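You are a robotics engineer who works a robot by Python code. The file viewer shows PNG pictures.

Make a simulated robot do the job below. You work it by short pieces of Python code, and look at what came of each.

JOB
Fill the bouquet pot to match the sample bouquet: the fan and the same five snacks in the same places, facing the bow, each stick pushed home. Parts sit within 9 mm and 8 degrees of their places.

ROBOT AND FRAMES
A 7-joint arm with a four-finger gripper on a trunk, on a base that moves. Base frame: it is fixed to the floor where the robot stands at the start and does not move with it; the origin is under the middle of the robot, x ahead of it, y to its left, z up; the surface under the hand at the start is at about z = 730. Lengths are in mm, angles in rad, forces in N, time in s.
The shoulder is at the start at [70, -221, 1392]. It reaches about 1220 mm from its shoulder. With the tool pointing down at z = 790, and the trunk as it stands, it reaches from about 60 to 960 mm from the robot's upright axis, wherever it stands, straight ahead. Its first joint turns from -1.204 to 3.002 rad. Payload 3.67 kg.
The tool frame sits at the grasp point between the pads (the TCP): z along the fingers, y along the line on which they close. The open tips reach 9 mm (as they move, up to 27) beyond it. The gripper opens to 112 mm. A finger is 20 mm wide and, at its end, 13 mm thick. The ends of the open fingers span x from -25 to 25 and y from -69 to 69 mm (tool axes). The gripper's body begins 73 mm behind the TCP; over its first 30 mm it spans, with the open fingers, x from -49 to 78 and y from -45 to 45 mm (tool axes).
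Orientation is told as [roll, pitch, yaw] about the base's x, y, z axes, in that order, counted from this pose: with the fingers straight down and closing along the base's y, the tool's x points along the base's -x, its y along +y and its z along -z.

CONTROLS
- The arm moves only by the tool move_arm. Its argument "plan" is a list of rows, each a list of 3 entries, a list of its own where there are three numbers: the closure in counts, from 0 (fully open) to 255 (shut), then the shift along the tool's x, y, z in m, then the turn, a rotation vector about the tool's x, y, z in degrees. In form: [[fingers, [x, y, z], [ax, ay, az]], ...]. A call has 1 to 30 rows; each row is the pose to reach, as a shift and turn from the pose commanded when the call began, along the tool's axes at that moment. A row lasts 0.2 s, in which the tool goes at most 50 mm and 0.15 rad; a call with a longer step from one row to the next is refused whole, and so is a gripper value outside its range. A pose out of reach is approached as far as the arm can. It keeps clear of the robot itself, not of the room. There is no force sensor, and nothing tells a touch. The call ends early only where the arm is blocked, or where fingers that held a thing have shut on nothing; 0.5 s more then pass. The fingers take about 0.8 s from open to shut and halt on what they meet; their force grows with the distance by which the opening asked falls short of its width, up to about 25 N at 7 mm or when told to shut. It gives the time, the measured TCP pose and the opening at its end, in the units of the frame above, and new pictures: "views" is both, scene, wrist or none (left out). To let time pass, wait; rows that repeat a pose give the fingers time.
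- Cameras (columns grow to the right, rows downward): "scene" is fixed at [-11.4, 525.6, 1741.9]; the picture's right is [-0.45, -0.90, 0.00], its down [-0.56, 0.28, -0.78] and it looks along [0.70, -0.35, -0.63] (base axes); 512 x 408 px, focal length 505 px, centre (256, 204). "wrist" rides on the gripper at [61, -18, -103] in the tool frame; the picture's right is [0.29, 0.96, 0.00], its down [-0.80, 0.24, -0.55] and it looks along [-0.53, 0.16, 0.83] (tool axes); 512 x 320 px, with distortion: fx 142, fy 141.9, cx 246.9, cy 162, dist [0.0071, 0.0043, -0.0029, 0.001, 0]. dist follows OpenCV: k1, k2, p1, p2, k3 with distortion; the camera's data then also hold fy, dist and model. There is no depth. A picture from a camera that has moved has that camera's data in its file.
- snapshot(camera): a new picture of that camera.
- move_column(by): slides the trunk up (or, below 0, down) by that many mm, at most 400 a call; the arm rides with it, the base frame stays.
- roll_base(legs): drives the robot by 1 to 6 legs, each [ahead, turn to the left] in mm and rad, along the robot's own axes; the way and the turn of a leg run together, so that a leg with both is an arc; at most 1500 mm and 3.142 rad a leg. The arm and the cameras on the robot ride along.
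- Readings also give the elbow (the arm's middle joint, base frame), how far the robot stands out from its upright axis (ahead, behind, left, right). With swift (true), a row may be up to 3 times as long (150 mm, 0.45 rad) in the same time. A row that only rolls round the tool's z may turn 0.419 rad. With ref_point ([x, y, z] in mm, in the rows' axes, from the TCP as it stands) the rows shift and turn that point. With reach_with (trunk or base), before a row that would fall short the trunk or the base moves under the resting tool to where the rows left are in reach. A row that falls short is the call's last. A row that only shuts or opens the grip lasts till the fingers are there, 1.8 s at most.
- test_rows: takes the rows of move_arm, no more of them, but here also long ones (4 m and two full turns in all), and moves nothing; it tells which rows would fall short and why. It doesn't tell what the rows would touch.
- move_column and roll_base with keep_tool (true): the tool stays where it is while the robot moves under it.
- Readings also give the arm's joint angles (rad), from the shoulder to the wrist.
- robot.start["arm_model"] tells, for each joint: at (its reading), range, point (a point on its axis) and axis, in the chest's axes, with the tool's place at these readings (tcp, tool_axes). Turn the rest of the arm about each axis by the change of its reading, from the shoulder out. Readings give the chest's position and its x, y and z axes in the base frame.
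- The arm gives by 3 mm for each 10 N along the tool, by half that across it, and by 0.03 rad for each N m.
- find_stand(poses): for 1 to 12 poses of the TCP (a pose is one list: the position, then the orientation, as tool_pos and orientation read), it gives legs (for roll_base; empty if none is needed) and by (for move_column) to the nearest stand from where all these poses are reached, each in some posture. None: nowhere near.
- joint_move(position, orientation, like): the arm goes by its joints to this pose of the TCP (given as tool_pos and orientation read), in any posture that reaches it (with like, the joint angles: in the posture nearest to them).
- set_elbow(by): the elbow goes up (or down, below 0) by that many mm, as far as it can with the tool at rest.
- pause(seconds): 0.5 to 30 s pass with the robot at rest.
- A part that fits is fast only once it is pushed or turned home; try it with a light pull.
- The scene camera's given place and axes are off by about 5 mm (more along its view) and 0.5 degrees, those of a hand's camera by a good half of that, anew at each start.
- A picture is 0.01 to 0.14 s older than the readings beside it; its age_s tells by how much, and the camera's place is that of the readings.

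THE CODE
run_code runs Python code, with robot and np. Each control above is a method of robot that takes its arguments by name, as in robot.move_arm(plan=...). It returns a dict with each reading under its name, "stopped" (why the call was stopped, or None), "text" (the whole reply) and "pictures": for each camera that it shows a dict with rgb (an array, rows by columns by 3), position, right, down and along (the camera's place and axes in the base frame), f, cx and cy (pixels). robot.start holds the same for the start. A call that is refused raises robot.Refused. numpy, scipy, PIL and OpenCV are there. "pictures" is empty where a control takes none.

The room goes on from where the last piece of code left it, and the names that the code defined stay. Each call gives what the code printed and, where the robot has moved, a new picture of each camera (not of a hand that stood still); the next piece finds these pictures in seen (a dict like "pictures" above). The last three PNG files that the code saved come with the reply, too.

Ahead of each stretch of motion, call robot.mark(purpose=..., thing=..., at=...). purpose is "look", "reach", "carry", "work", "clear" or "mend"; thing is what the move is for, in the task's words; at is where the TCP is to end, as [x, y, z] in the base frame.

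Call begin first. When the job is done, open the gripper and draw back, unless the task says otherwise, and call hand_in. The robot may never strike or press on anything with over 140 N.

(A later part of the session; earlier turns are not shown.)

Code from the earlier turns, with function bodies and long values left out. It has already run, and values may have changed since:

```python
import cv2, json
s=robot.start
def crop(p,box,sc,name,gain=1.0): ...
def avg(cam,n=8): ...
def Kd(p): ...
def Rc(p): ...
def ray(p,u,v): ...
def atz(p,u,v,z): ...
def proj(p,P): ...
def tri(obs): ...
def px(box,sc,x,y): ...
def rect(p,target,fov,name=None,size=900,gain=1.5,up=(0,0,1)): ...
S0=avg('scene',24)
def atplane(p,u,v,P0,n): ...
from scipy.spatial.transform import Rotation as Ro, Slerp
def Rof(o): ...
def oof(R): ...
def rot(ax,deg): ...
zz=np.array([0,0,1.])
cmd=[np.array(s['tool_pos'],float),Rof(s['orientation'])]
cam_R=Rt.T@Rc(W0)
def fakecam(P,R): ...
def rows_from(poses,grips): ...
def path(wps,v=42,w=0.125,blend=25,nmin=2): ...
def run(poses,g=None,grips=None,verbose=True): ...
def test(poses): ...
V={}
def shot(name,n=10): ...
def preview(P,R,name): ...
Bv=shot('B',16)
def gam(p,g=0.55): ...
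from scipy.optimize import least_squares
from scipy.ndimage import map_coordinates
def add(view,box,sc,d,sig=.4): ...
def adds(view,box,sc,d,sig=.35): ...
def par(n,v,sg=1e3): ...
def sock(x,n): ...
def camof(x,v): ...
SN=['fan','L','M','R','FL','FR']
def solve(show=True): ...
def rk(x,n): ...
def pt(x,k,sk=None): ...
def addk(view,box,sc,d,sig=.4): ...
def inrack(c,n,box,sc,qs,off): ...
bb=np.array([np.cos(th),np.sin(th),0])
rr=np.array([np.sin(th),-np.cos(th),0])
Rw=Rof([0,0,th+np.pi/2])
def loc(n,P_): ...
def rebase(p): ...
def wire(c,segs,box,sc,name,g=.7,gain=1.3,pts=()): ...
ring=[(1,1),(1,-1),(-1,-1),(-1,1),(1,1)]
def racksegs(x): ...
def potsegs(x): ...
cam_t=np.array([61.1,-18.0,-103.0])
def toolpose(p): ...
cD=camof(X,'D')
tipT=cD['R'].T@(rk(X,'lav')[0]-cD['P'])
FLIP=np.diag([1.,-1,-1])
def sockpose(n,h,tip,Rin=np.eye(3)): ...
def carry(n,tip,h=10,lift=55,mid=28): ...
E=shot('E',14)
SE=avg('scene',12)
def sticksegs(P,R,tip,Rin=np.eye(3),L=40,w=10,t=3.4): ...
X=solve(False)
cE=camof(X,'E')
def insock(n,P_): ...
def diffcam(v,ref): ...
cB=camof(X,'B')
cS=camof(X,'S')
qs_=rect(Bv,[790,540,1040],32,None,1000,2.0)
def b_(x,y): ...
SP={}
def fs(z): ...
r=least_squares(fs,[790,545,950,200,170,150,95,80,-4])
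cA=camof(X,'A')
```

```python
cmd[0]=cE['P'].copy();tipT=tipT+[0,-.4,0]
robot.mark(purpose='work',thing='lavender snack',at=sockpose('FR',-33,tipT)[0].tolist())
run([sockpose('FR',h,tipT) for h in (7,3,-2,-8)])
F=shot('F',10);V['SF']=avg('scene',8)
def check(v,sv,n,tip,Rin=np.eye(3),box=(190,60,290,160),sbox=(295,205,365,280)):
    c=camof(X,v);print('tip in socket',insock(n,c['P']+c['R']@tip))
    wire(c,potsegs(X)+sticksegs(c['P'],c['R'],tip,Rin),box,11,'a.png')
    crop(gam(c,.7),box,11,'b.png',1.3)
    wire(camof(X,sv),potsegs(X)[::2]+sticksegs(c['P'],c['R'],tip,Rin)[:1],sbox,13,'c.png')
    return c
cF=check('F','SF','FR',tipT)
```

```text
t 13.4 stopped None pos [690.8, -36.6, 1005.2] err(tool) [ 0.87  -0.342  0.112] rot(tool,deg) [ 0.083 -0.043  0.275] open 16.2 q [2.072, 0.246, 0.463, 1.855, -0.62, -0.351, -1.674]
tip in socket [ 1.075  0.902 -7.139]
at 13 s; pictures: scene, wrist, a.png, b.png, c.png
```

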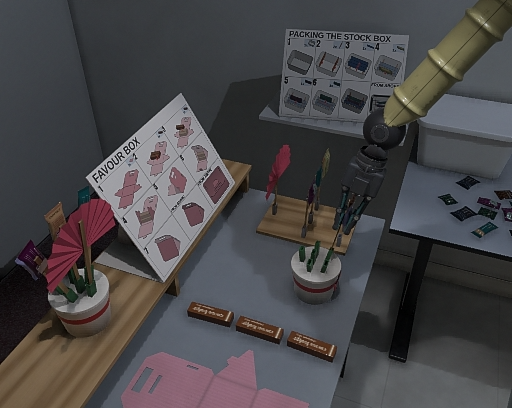

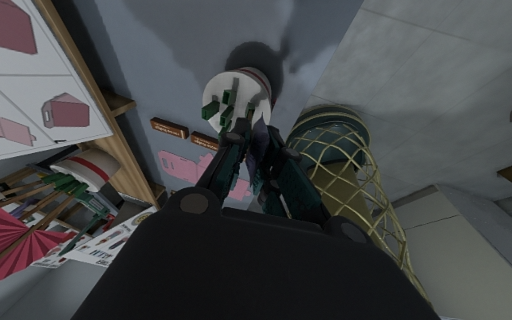

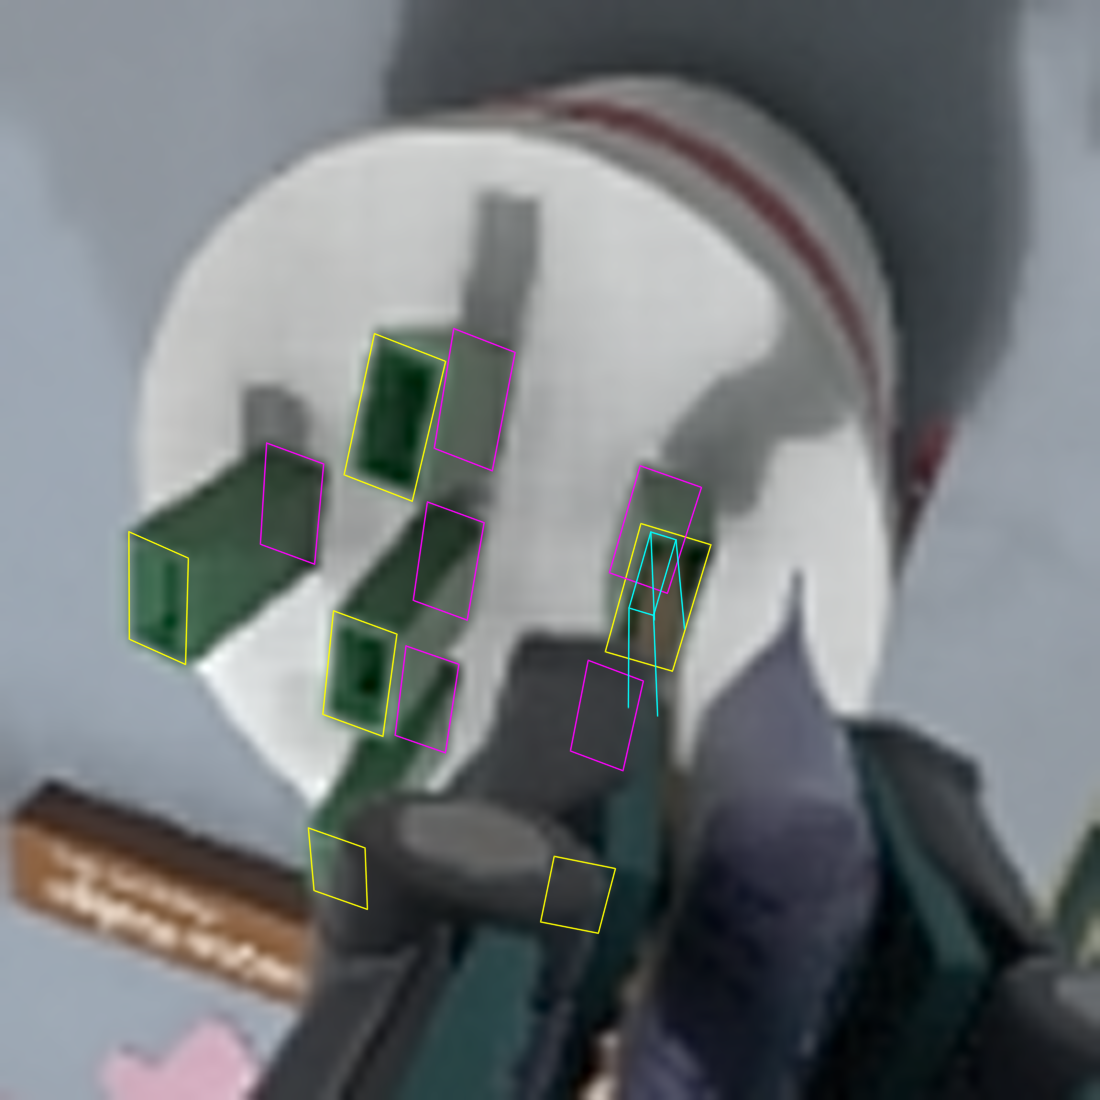

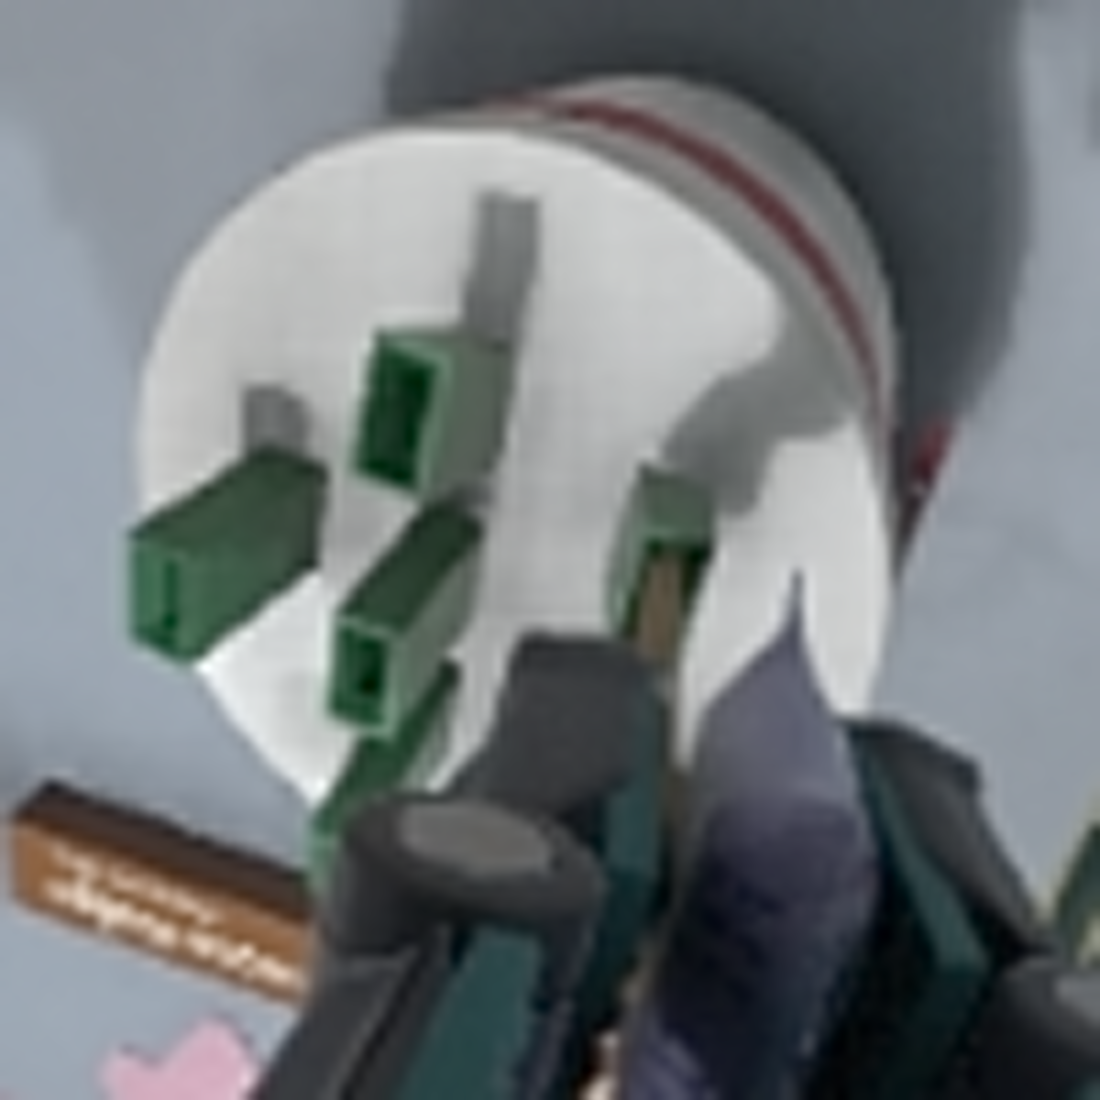

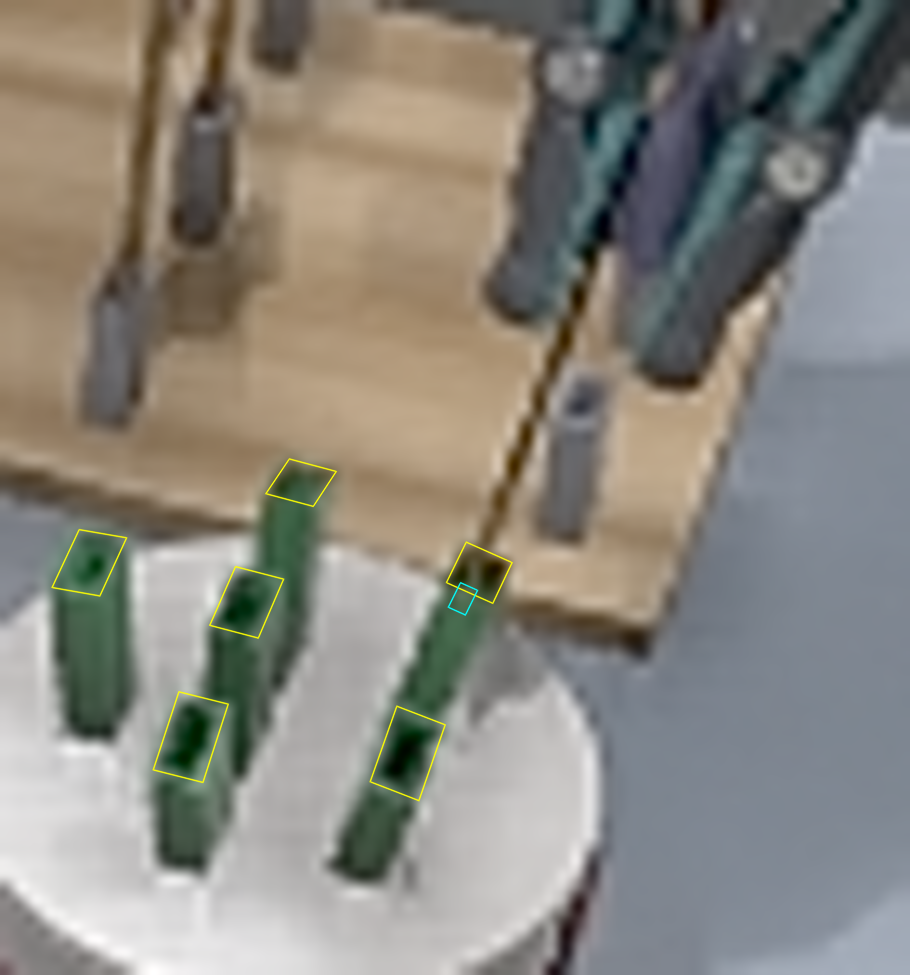

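```python
from scipy.ndimage import gaussian_filter
def grid3(P0,a,b,na,nb): return np.array([P0+a*i+b*j for i in np.linspace(0,1,na) for j in np.linspace(0,1,nb)])
g=lambda k:pt(X,k)
cp=np.array([g(k) for k in['cTL','g11','g21','g12','g22','g31','g32','p1','p2','p3']]);cm=cp.mean(0);cnrm=np.linalg.svd(cp-cm)[2][2]
fl=lambda P:P-cnrm*np.dot(P-cm,cnrm)
ea=fl(g('g22'))-fl(g('g21'));eb=(fl(g('g11'))-fl(g('g31')))/2
potc=atz(camof(X,'S'),*px((280,230),13,470,445),X['pz'])
REG=dict(card=grid3(fl(g('g31'))-ea,3*ea,3*eb,190,150),
 bars=grid3(g('b1a')-rr*2,g('s3a')-g('b1a'),g('s2b')-g('s2a')+rr*3,200,14),
 rim=np.array([potc+(rr*np.cos(a)+bb*np.sin(a))*q for a in np.linspace(0,2*np.pi,260) for q in np.linspace(57,64,7)]),
 mouth=np.concatenate([grid3(t-M[:,0]*9-M[:,1]*5.5,M[:,0]*18,M[:,1]*11,19,12) for b0,M,t in[sock(X,n) for n in SN]]))
gm=np.ones((320,512),np.uint8);cv2.fillPoly(gm,[np.array([(62,320),(138,212),(180,180),(212,130),(232,110),(252,98),(270,105),(322,160),(345,210),(385,240),(448,320)])],0);gm[:4]=0;gm[-4:]=0;gm[:,:4]=0;gm[:,-4:]=0
def fproj(c,P):
    Q=(P-c['position'])@Rc(c);z=np.maximum(Q[:,2],1);x=Q[:,0]/z;y=Q[:,1]/z;K,k=Kd(c);r2=x*x+y*y;g_=1+k[0]*r2+k[1]*r2*r2
    return np.c_[K[0,0]*(x*g_+2*k[2]*x*y+k[3]*(r2+2*x*x))+K[0,2],K[1,1]*(y*g_+k[2]*(r2+2*y*y)+2*k[3]*x*y)+K[1,2]]
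def okpx(u):
    i=np.clip(np.round(u),-1,600).astype(int);m=(i[:,0]>=0)&(i[:,0]<512)&(i[:,1]>=0)&(i[:,1]<320);m[m]=gm[i[m,1],i[m,0]]>0;return m
def track(v,ref):
    cr=camof(X,ref);keys=[f'{v}_vt{i}' for i in range(3)]+[f'{v}_vr{i}' for i in range(3)];z=np.zeros(6)
    for sm in(1.5,.7):
        def prep(p):
            a=np.log(p['rgb'].mean(2)+15);return gaussian_filter(a,sm)-gaussian_filter(a,sm*3.5)
        Ir,Iv=prep(V[ref]),prep(V[v]);cv_=camof({**X,**dict(zip(keys,z))},v);Ps=[];w=[]
        for n,P in REG.items():
            m=okpx(fproj(cr,P))&okpx(fproj(cv_,P));Ps.append(P[m]);w+=[.5 if n=='card' else 1]*m.sum()
        Ps=np.concatenate(Ps);w=np.array(w);a=map_coordinates(Ir,fproj(cr,Ps).T[::-1],order=1)
        f=lambda z:np.r_[w*(map_coordinates(Iv,fproj(camof({**X,**dict(zip(keys,z))},v),Ps).T[::-1],order=1)-a)/.15,z[:3]/.8,z[3:]/.12]
        r=least_squares(lambda y:f(y-10),z+10,diff_step=1e-3,loss='soft_l1',f_scale=.3,x_scale=[1,1,1,.2,.2,.2]);z=r.x-10
    X.update(dict(zip(keys,z)));return camof(X,v)
def where(v,ref,n,tip):
    c=track(v,ref);print(v,'seen',insock(n,c['P']+c['R']@tip),'read',insock(n,toolpose(V[v])[0]+toolpose(V[v])[1]@tip),'asked',insock(n,cmd[0]+cmd[1]@tip));return c
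where('F','E','FR',tipT)
run([sockpose('FR',h,tipT) for h in (-15,-23,-29,-33,-36,-38)])
shot('G');V['SG']=avg('scene',8)
where('G','F','FR',tipT);cG=check('G','SG','FR',tipT)
```

```text
F seen [ 0.826  1.518 -8.291] read [ 1.075  0.902 -7.139] asked [ 0.  0. -8.]
t 14.8 stopped None pos [689.6, -29.5, 979.4] err(tool) [ 1.302  1.11  -3.145] rot(tool,deg) [ 0.183 -0.066  0.45 ] open 16.2 q [2.03, 0.222, 0.456, 1.833, -0.625, -0.319, -1.665]
G seen [  2.331   0.474 -34.533] read [  1.863  -0.56  -34.464] asked [ -0.  -0. -38.]
tip in socket [  2.331   0.474 -34.533]
at 15 s; pictures: scene, wrist, a.png, b.png, c.png
```

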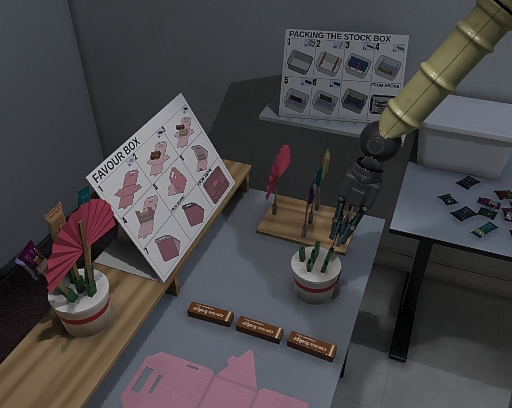

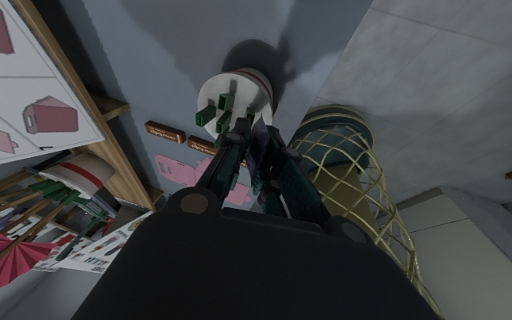

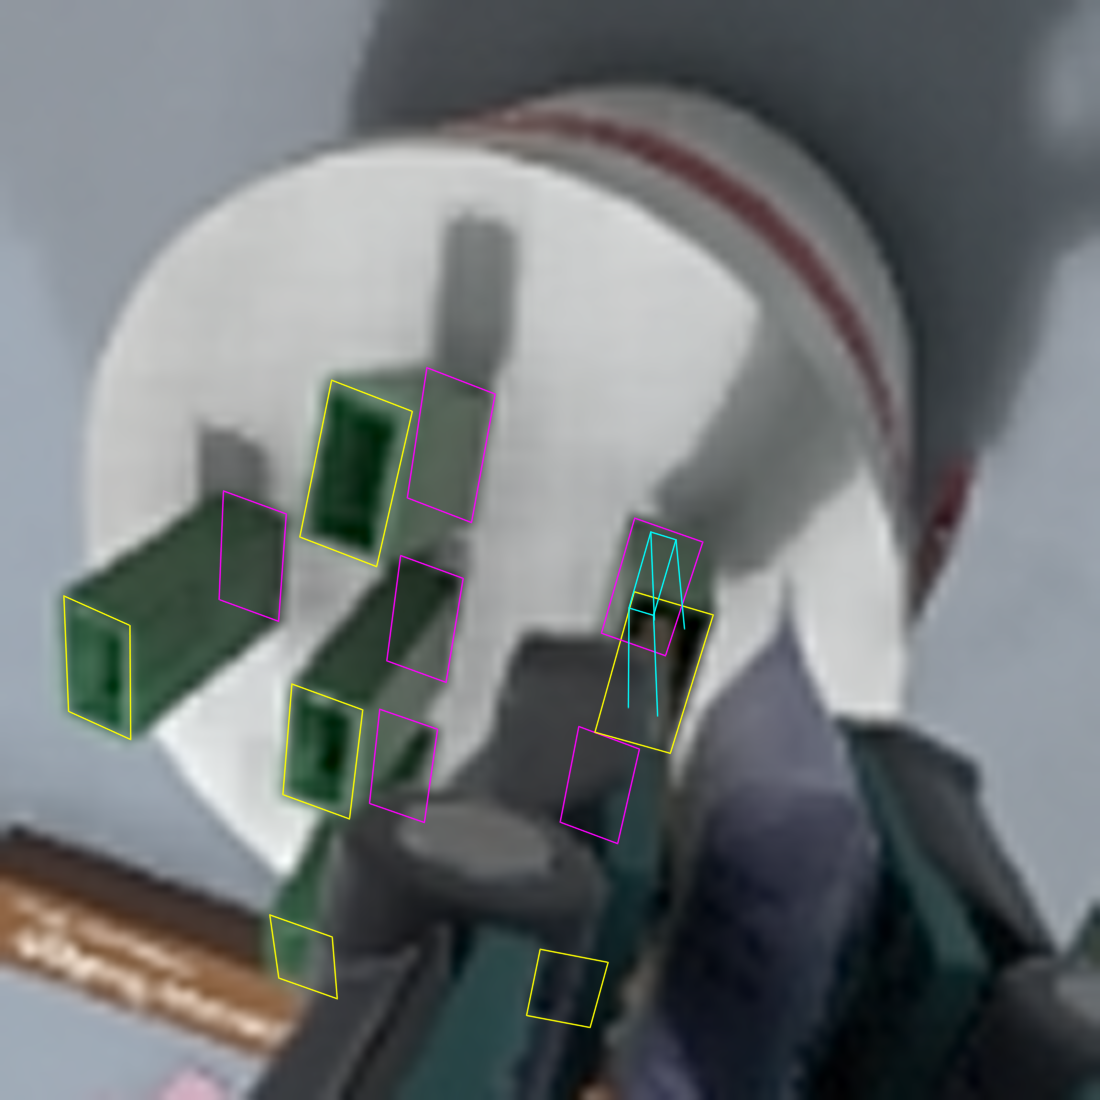

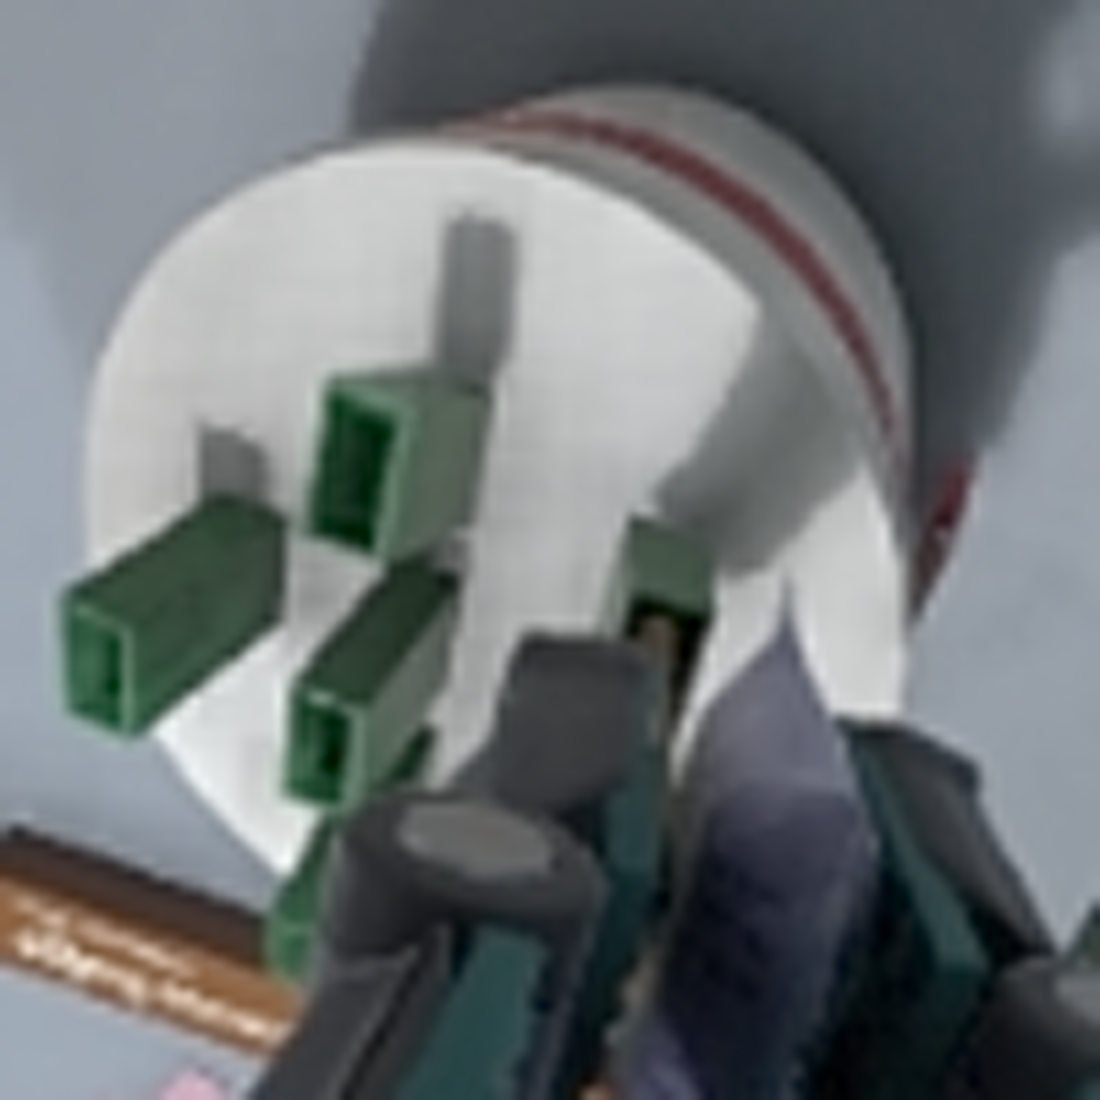

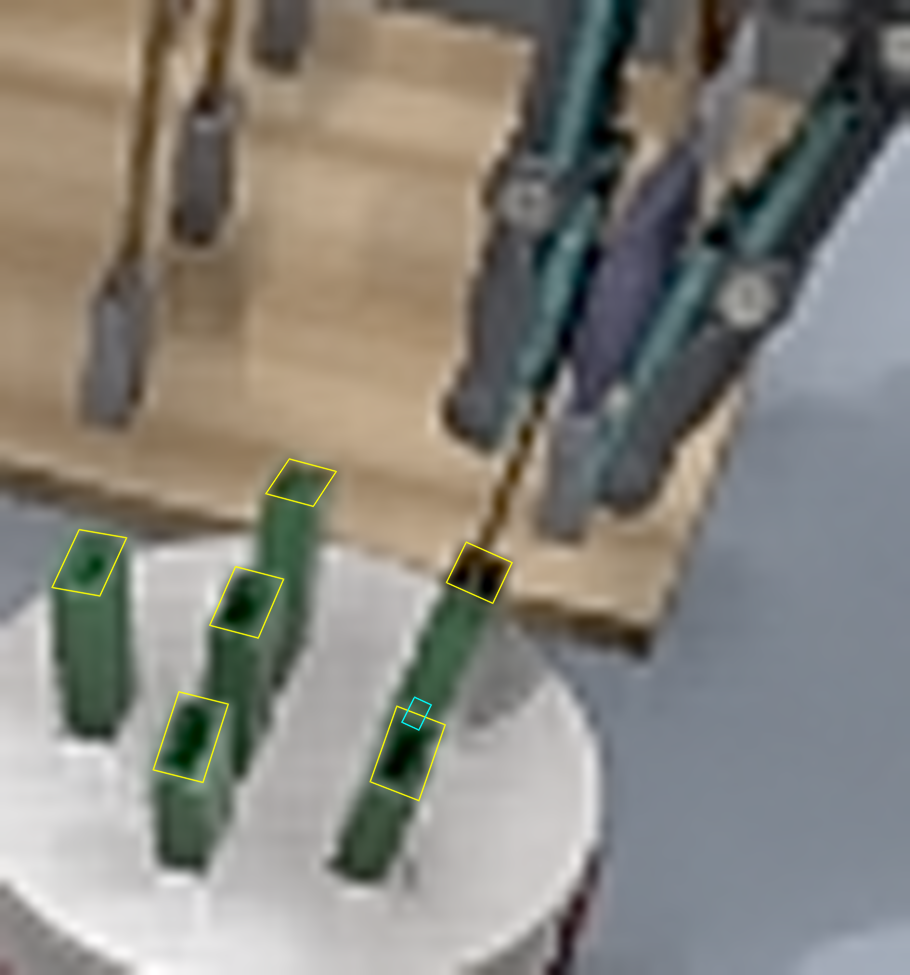

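```python
run([sockpose('FR',h,tipT) for h in (-35,-32)])
shot('H');cH=where('H','G','FR',tipT)
def pair(a,b,name,box=(225,90,285,190),sc=9):
    x0,y0,x1,y1=box
    im=np.concatenate([gam(V[v],.6)['rgb'][y0:y1,x0:x1] for v in (a,b)]+[np.clip(128+4*(V[b]['rgb']-V[a]['rgb'])[y0:y1,x0:x1],0,255)/1.3],1)
    crop(im,(0,0,im.shape[1],im.shape[0]),sc,name,1.3)
pair('G','H','a.png')
```

```text
t 15.5 stopped None pos [689.6, -29.6, 979.5] err(tool) [1.349 1.154 2.729] rot(tool,deg) [ 0.085 -0.088  0.057] open 16.2 q [2.032, 0.225, 0.456, 1.836, -0.628, -0.318, -1.669]
H seen [  2.305   0.484 -34.641] read [  1.335  -0.707 -34.9  ] asked [  0.  -0. -32.]
at 16 s; pictures: scene, wrist, a.png
```

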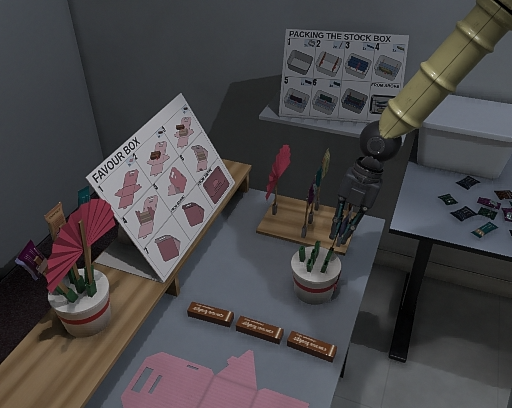

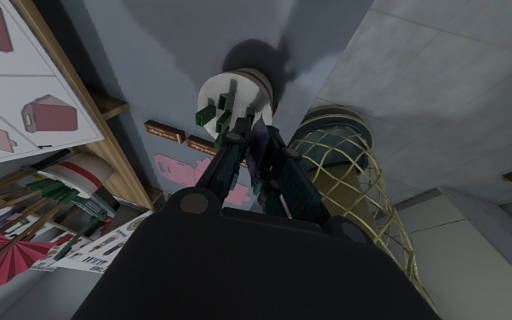

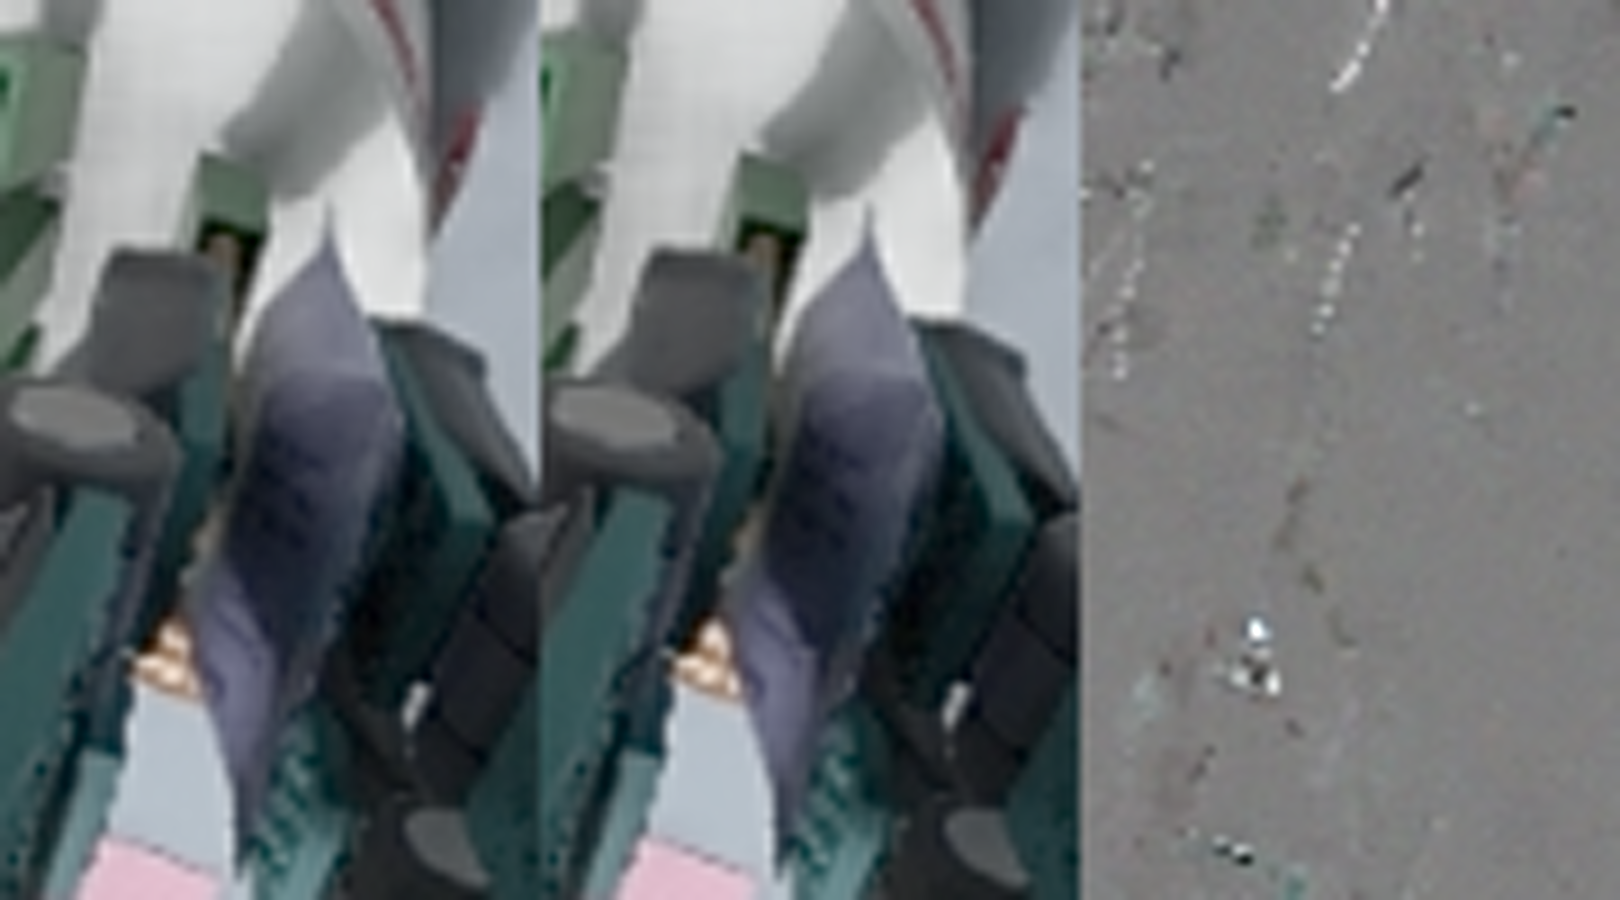

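```python
def leave_and_reach(n,tip,up,Gp,over,thing,prev,g=160,gnext=160,Rg=None,mid=None):
    Rg=Rw if Rg is None else Rg
    P0=sockpose(n,-34,tip)
    robot.mark(purpose='clear',thing=prev,at=P0[0].tolist())
    run([(cmd[0].copy(),cmd[1].copy())],g=g)
    shot('rel_'+n,6);V['Srel_'+n]=avg('scene',6)
    robot.mark(purpose='reach',thing=thing,at=Gp.tolist())
    wps=[sockpose(n,-34+up,tip)]+(mid or [])+[(Gp+zz*over,Rg),(Gp,Rg)]
    pp=path(wps,v=34,blend=20)
    run(pp,grips=[g if i<4 else gnext for i in range(len(pp))])
Gg=rk(X,'green')[0]-rr*11.5-bb*7+zz*109
leave_and_reach('FR',tipT,72,Gg,80,'green snack','lavender snack')
I=shot('I');V['SI']=avg('scene',8);cI=camof(X,'I');print(loc('green',cI['P']))
pair('H','rel_FR','a.png')
wire(cI,racksegs(X),(150,50,320,220),6,'b.png')
def partsegs(n,w,z0,z1,off,depth=33.5):
    base,M,top=sock(X,n);f=lambda a,b,c:top+M@[a,b,c-depth]
    return [([f(-w/2,off,z0),f(w/2,off,z0),f(w/2,off,z1),f(-w/2,off,z1),f(-w/2,off,z0)],(0,255,255)),([f(0,0,depth),f(0,0,z0)],(0,255,255))]
wire(camof(X,'SI'),potsegs(X)[::2]+partsegs('FR',40,69.5,131,-8.5),(285,170,385,290),9,'c.png')
```

```text
t 16.5 stopped None pos [691.5, -29.5, 980.5] err(tool) [ 2.291 -0.53   1.782] rot(tool,deg) [ 0.085 -0.088  0.057] open 41.6 q [2.032, 0.225, 0.457, 1.833, -0.628, -0.323, -1.67]
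t 19.8 stopped None pos [884.3, -208.2, 899.2] err(tool) [ 0.99  -1.489  0.762] rot(tool,deg) [-0.     0.057  0.004] open 41.6 q [1.794, 0.223, 0.377, 1.234, -0.684, -0.698, -1.881]
[-10.34   -5.168 108.848]
at 20 s; pictures: scene, wrist, a.png, b.png, c.png
```

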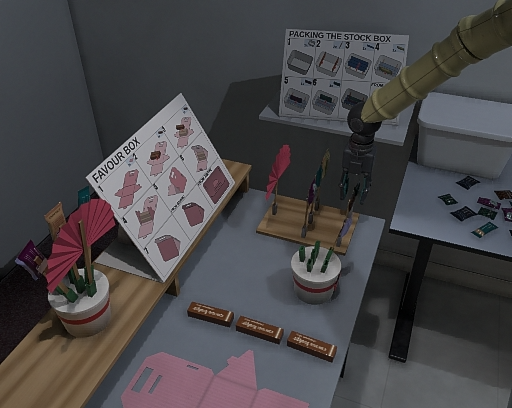

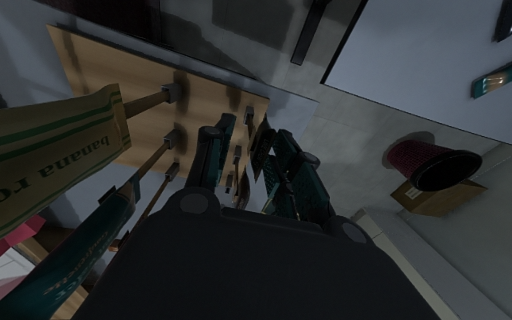

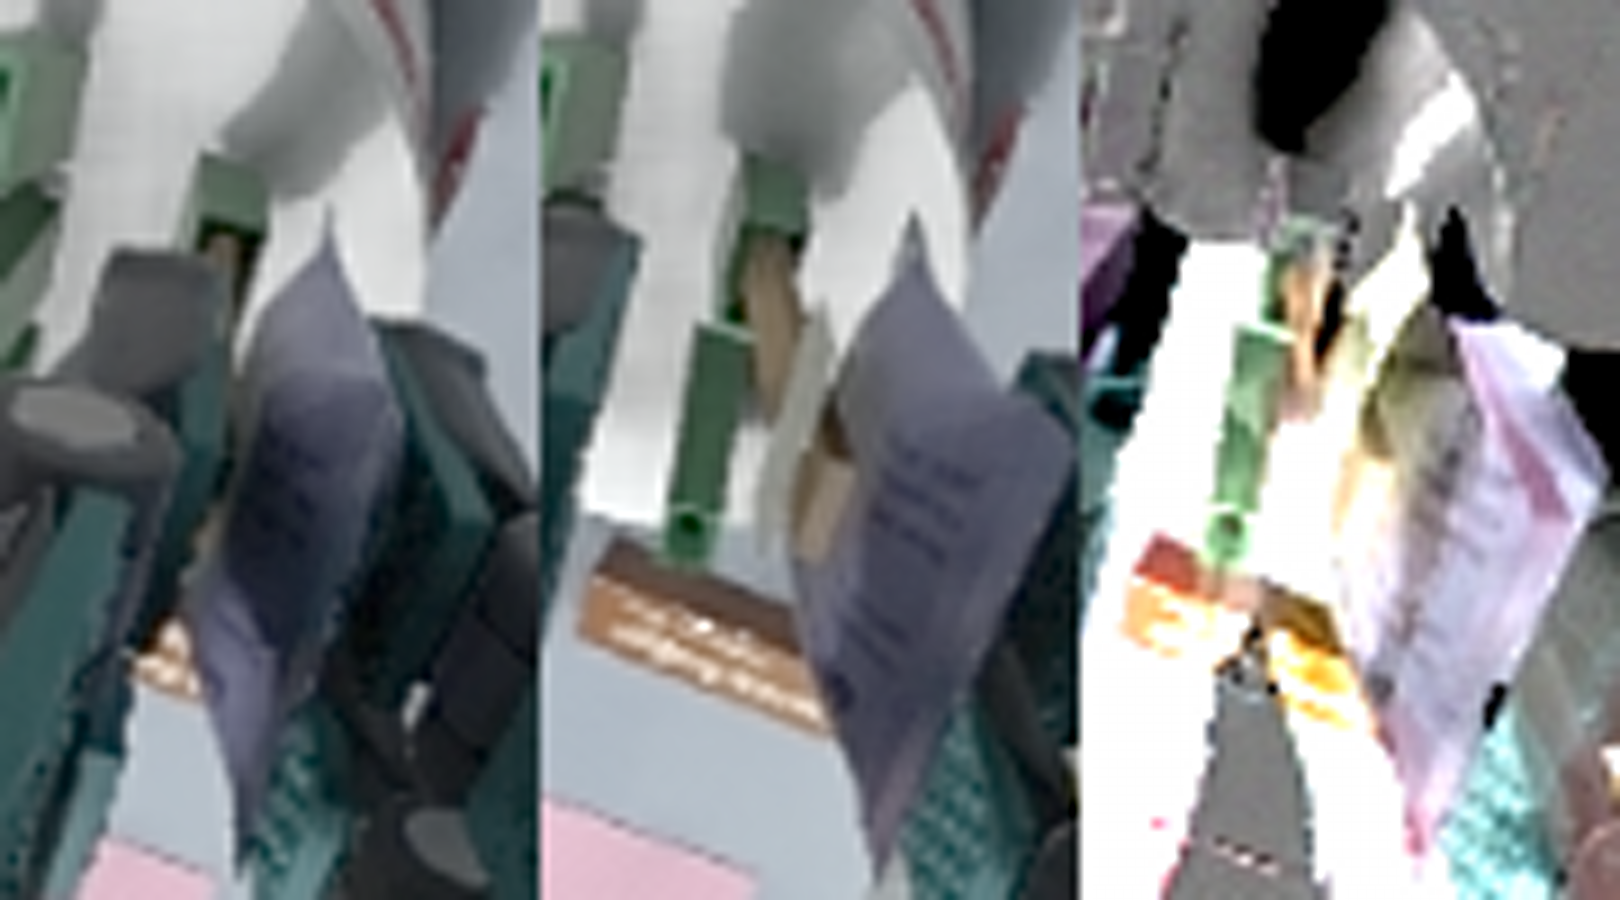

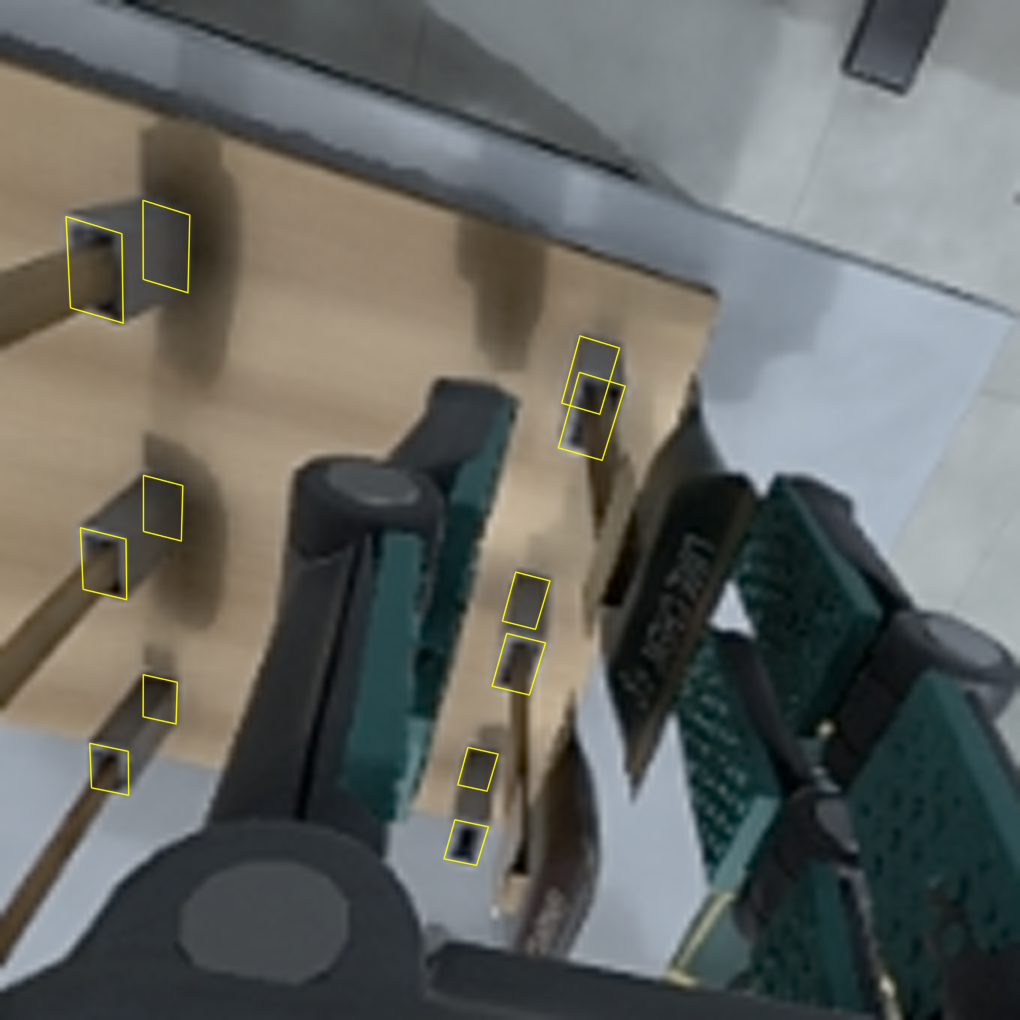

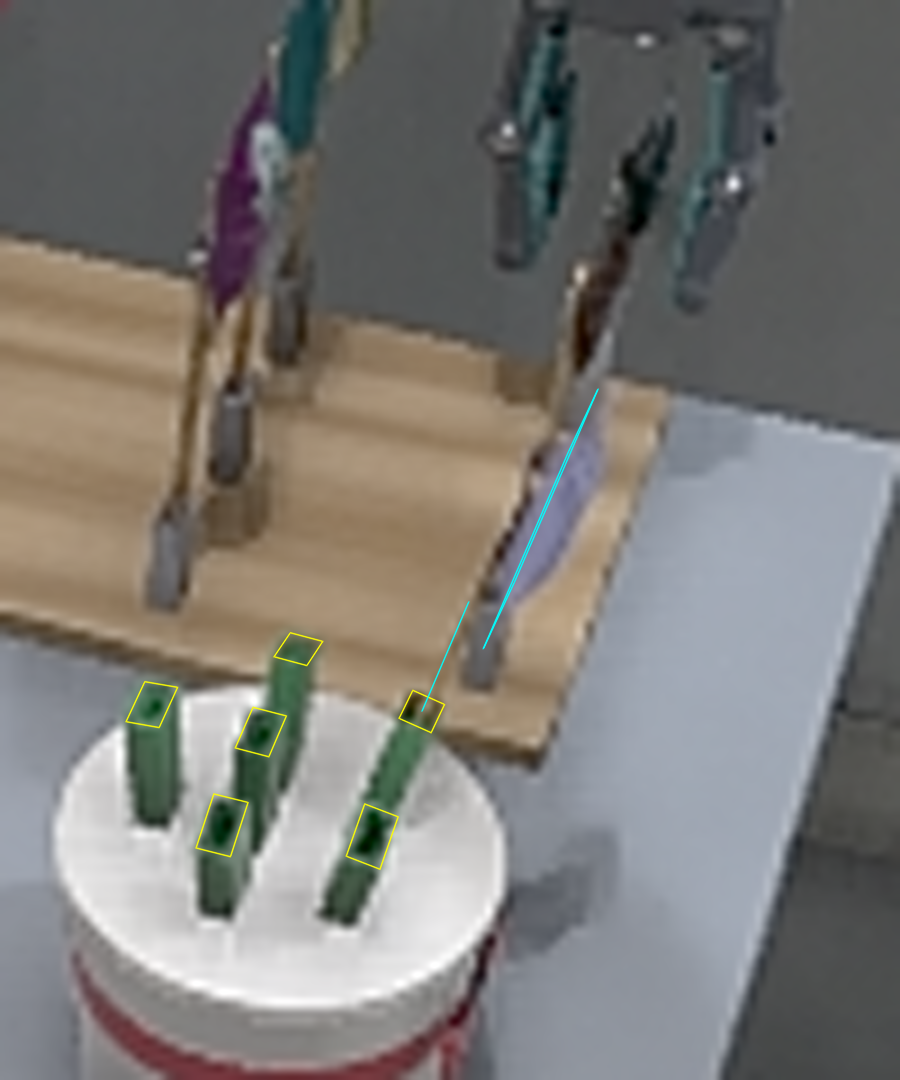

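```python
c=track('rel_FR','H');print(insock('FR',c['P']+c['R']@tipT))
am=s['arm_model']
def fk(q):
    T=np.eye(4)
    for a,p,d in zip(am['axis'],am['point'],np.array(q)-am['at']):
        R=Ro.from_rotvec(np.array(a)*d).as_matrix();U=np.eye(4);U[:3,:3]=R;U[:3,3]=p-R@p;T=T@U
    return T[:3,:3]@am['tcp']+T[:3,3]+[0,-1.4,1391.8]
for n,q in dict(E=[2.105, 0.258, 0.463, 1.873, -0.616, -0.375, -1.679],F=[2.072, 0.246, 0.463, 1.855, -0.62, -0.351, -1.674],G=[2.03, 0.222, 0.456, 1.833, -0.625, -0.319, -1.665],H=[2.032, 0.225, 0.456, 1.836, -0.628, -0.318, -1.669],rel=[2.032, 0.225, 0.457, 1.833, -0.628, -0.323, -1.67]).items(): print(n,insock('FR',fk(q)))
for v in ['E','F','G','H','rel_FR']: print(v,insock('FR',camof(X,v)['P']))
pair('F','G','a.png',box=(225,100,285,200));pair('D','F','b.png',box=(225,100,285,200))
base,M,top=sock(X,'FR')
for v,qs in dict(H=[(328,200),(385,380),(247,860)],rel_FR=[(913-540,208),(1035-540,395),(880-540,885)]).items():
    c=camof(X,v)
    def f(z):
        R=M@Ro.from_rotvec(np.radians(z[3:])).as_matrix();P0=top+M@z[:3]
        return np.r_[(proj(c,[P0+R@a for a in([20,-8.5,69.5],[20,-8.5,131],[-20,-8.5,131])])-[px((225,90),9,*q) for q in qs]).ravel()/.5,z[:2]/1]
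    r=least_squares(f,[0,0,-33,0,0,0]);print(v,r.x,r.fun)
```

```text
[  2.747   0.744 -32.594]
E [-14.321  -5.092 116.356]
F [-12.572  -3.347  97.428]
G [-11.02   -4.297  70.501]
H [-10.843  -4.986  71.821]
rel [-10.098  -4.146  72.388]
E [-13.75   -4.408 116.276]
F [-11.269  -3.064  96.989]
G [-9.87  -4.208 70.73 ]
H [-9.787 -4.348 70.628]
rel_FR [-9.395 -3.855 72.68 ]
H [ -1.079  -0.412 -31.197  -2.009   3.091   4.543] [-0.09  -1.12   0.15   0.372 -0.153  0.044 -1.079 -0.412]
rel_FR [ -0.792  -1.376 -26.427   0.311   3.788   4.946] [-1.117 -1.118  0.604  0.417 -0.303 -0.014 -0.792 -1.376]
at 20 s; pictures: a.png, b.png
```

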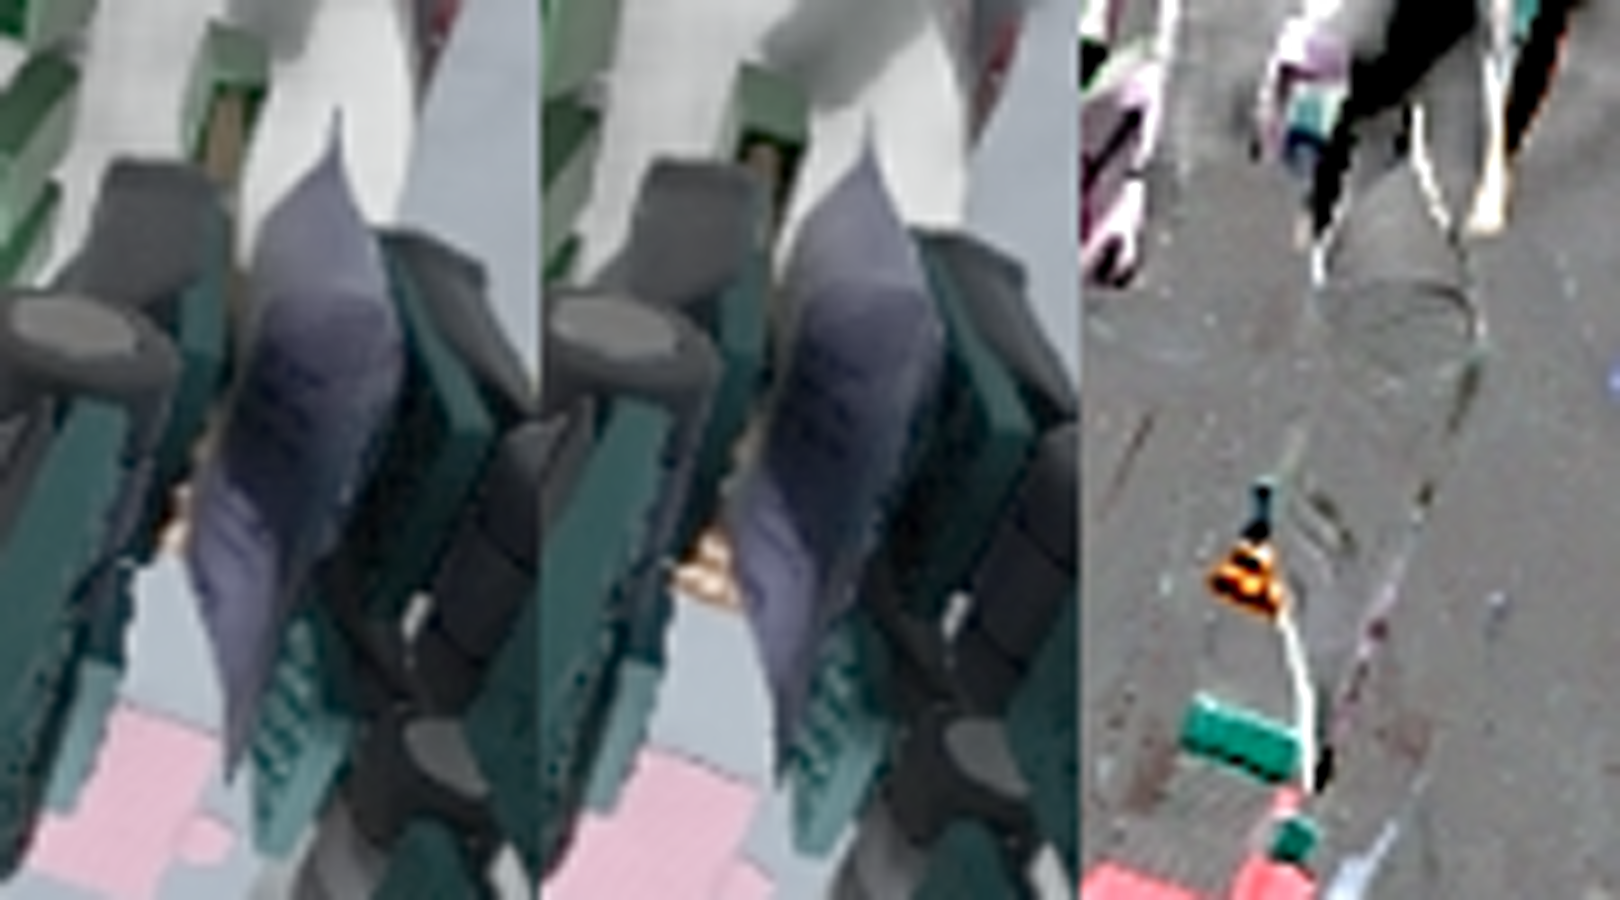

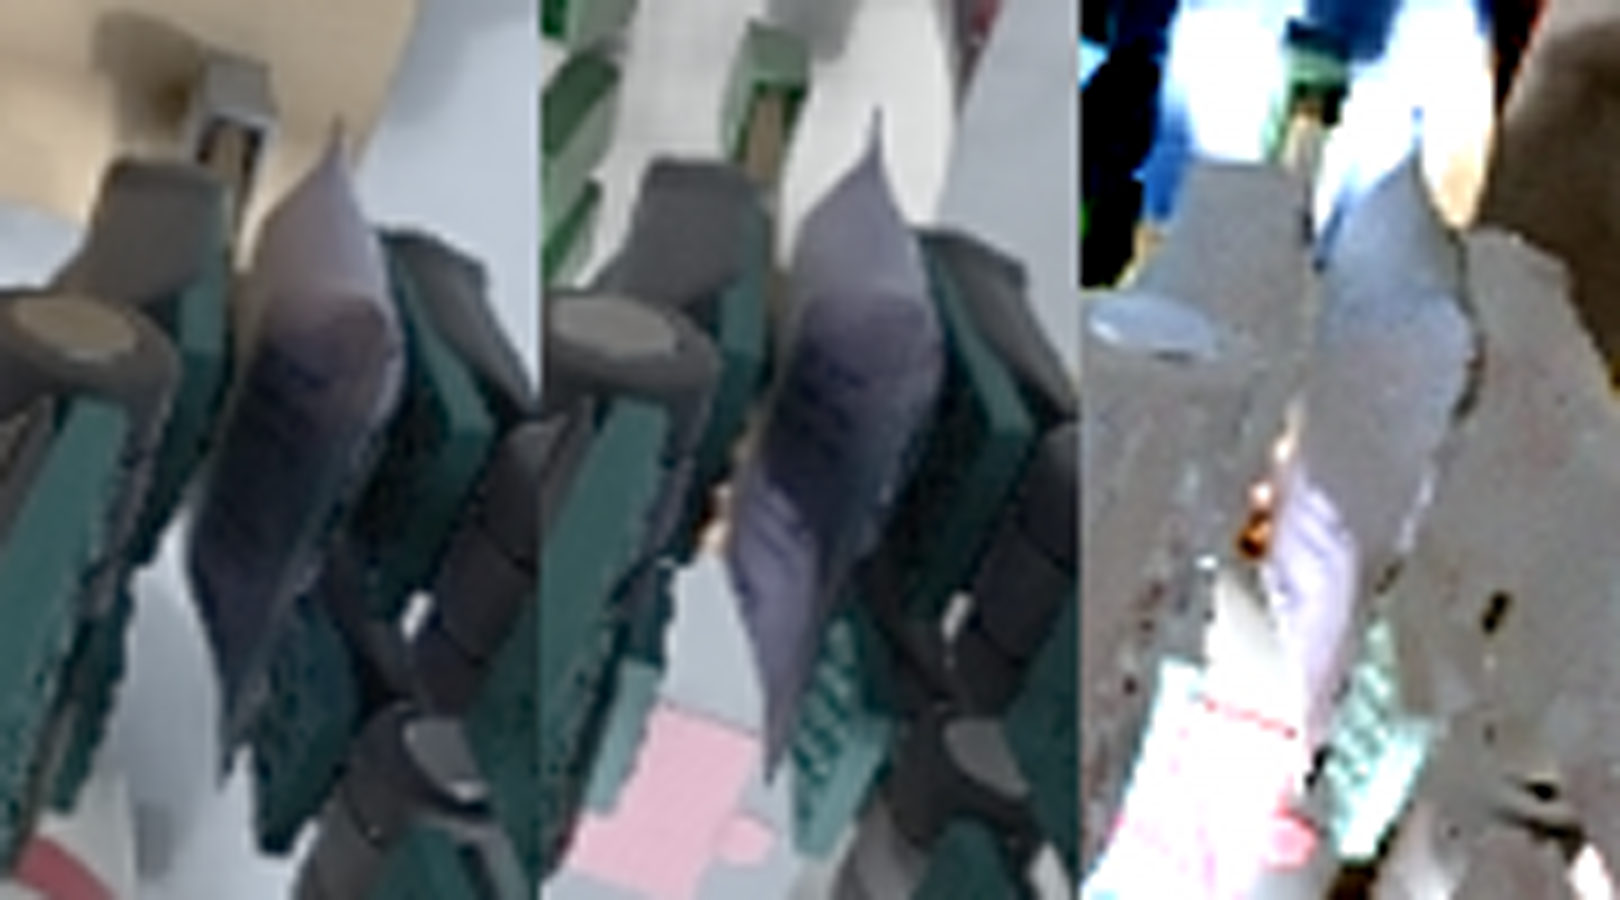

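```python
rs=least_squares(fs,[790,545,950,200,170,150,95,80,-4]).x
XS=dict(X);XS.update(px=rs[0],py=rs[1],pz=rs[2],yaw=rs[3])
def partsegs(n,w,z0,z1,off,depth=33,x=None,st=108):
    base,M,top=sock(x or X,n);f=lambda a,b,c:top+M@[a,b,c-depth]
    return [([f(-w/2,off,z0),f(w/2,off,z0),f(w/2,off,z1),f(-w/2,off,z1),f(-w/2,off,z0)],(0,255,255)),([f(-5,0,depth),f(-5,0,st),f(5,0,st),f(5,0,depth)],(255,80,0))]
wire(camof(X,'S'),potsegs(XS)[::2]+partsegs('FR',40,69.5,131,-8.5,x=XS)+partsegs('R',36.5,117,194,-8.5,x=XS,st=165)+partsegs('M',44,117,205,-8.5,x=XS,st=165)+partsegs('L',36,117,204.5,-8.5,x=XS,st=165),(5,175,125,320),8,'a.png')
wire(camof(X,'rel_FR'),potsegs(X)[::2]+partsegs('FR',40,69.5,131,-8.5),(225,95,300,195),11,'b.png')
V['SI']=avg('scene',20)
wire(diffcam('SI',V['SE']),partsegs('FR',40,69.5,131,-8.5),(320,205,365,260),20,'c.png',g=1,gain=1)
```

```text
at 20 s; pictures: a.png, b.png, c.png
```

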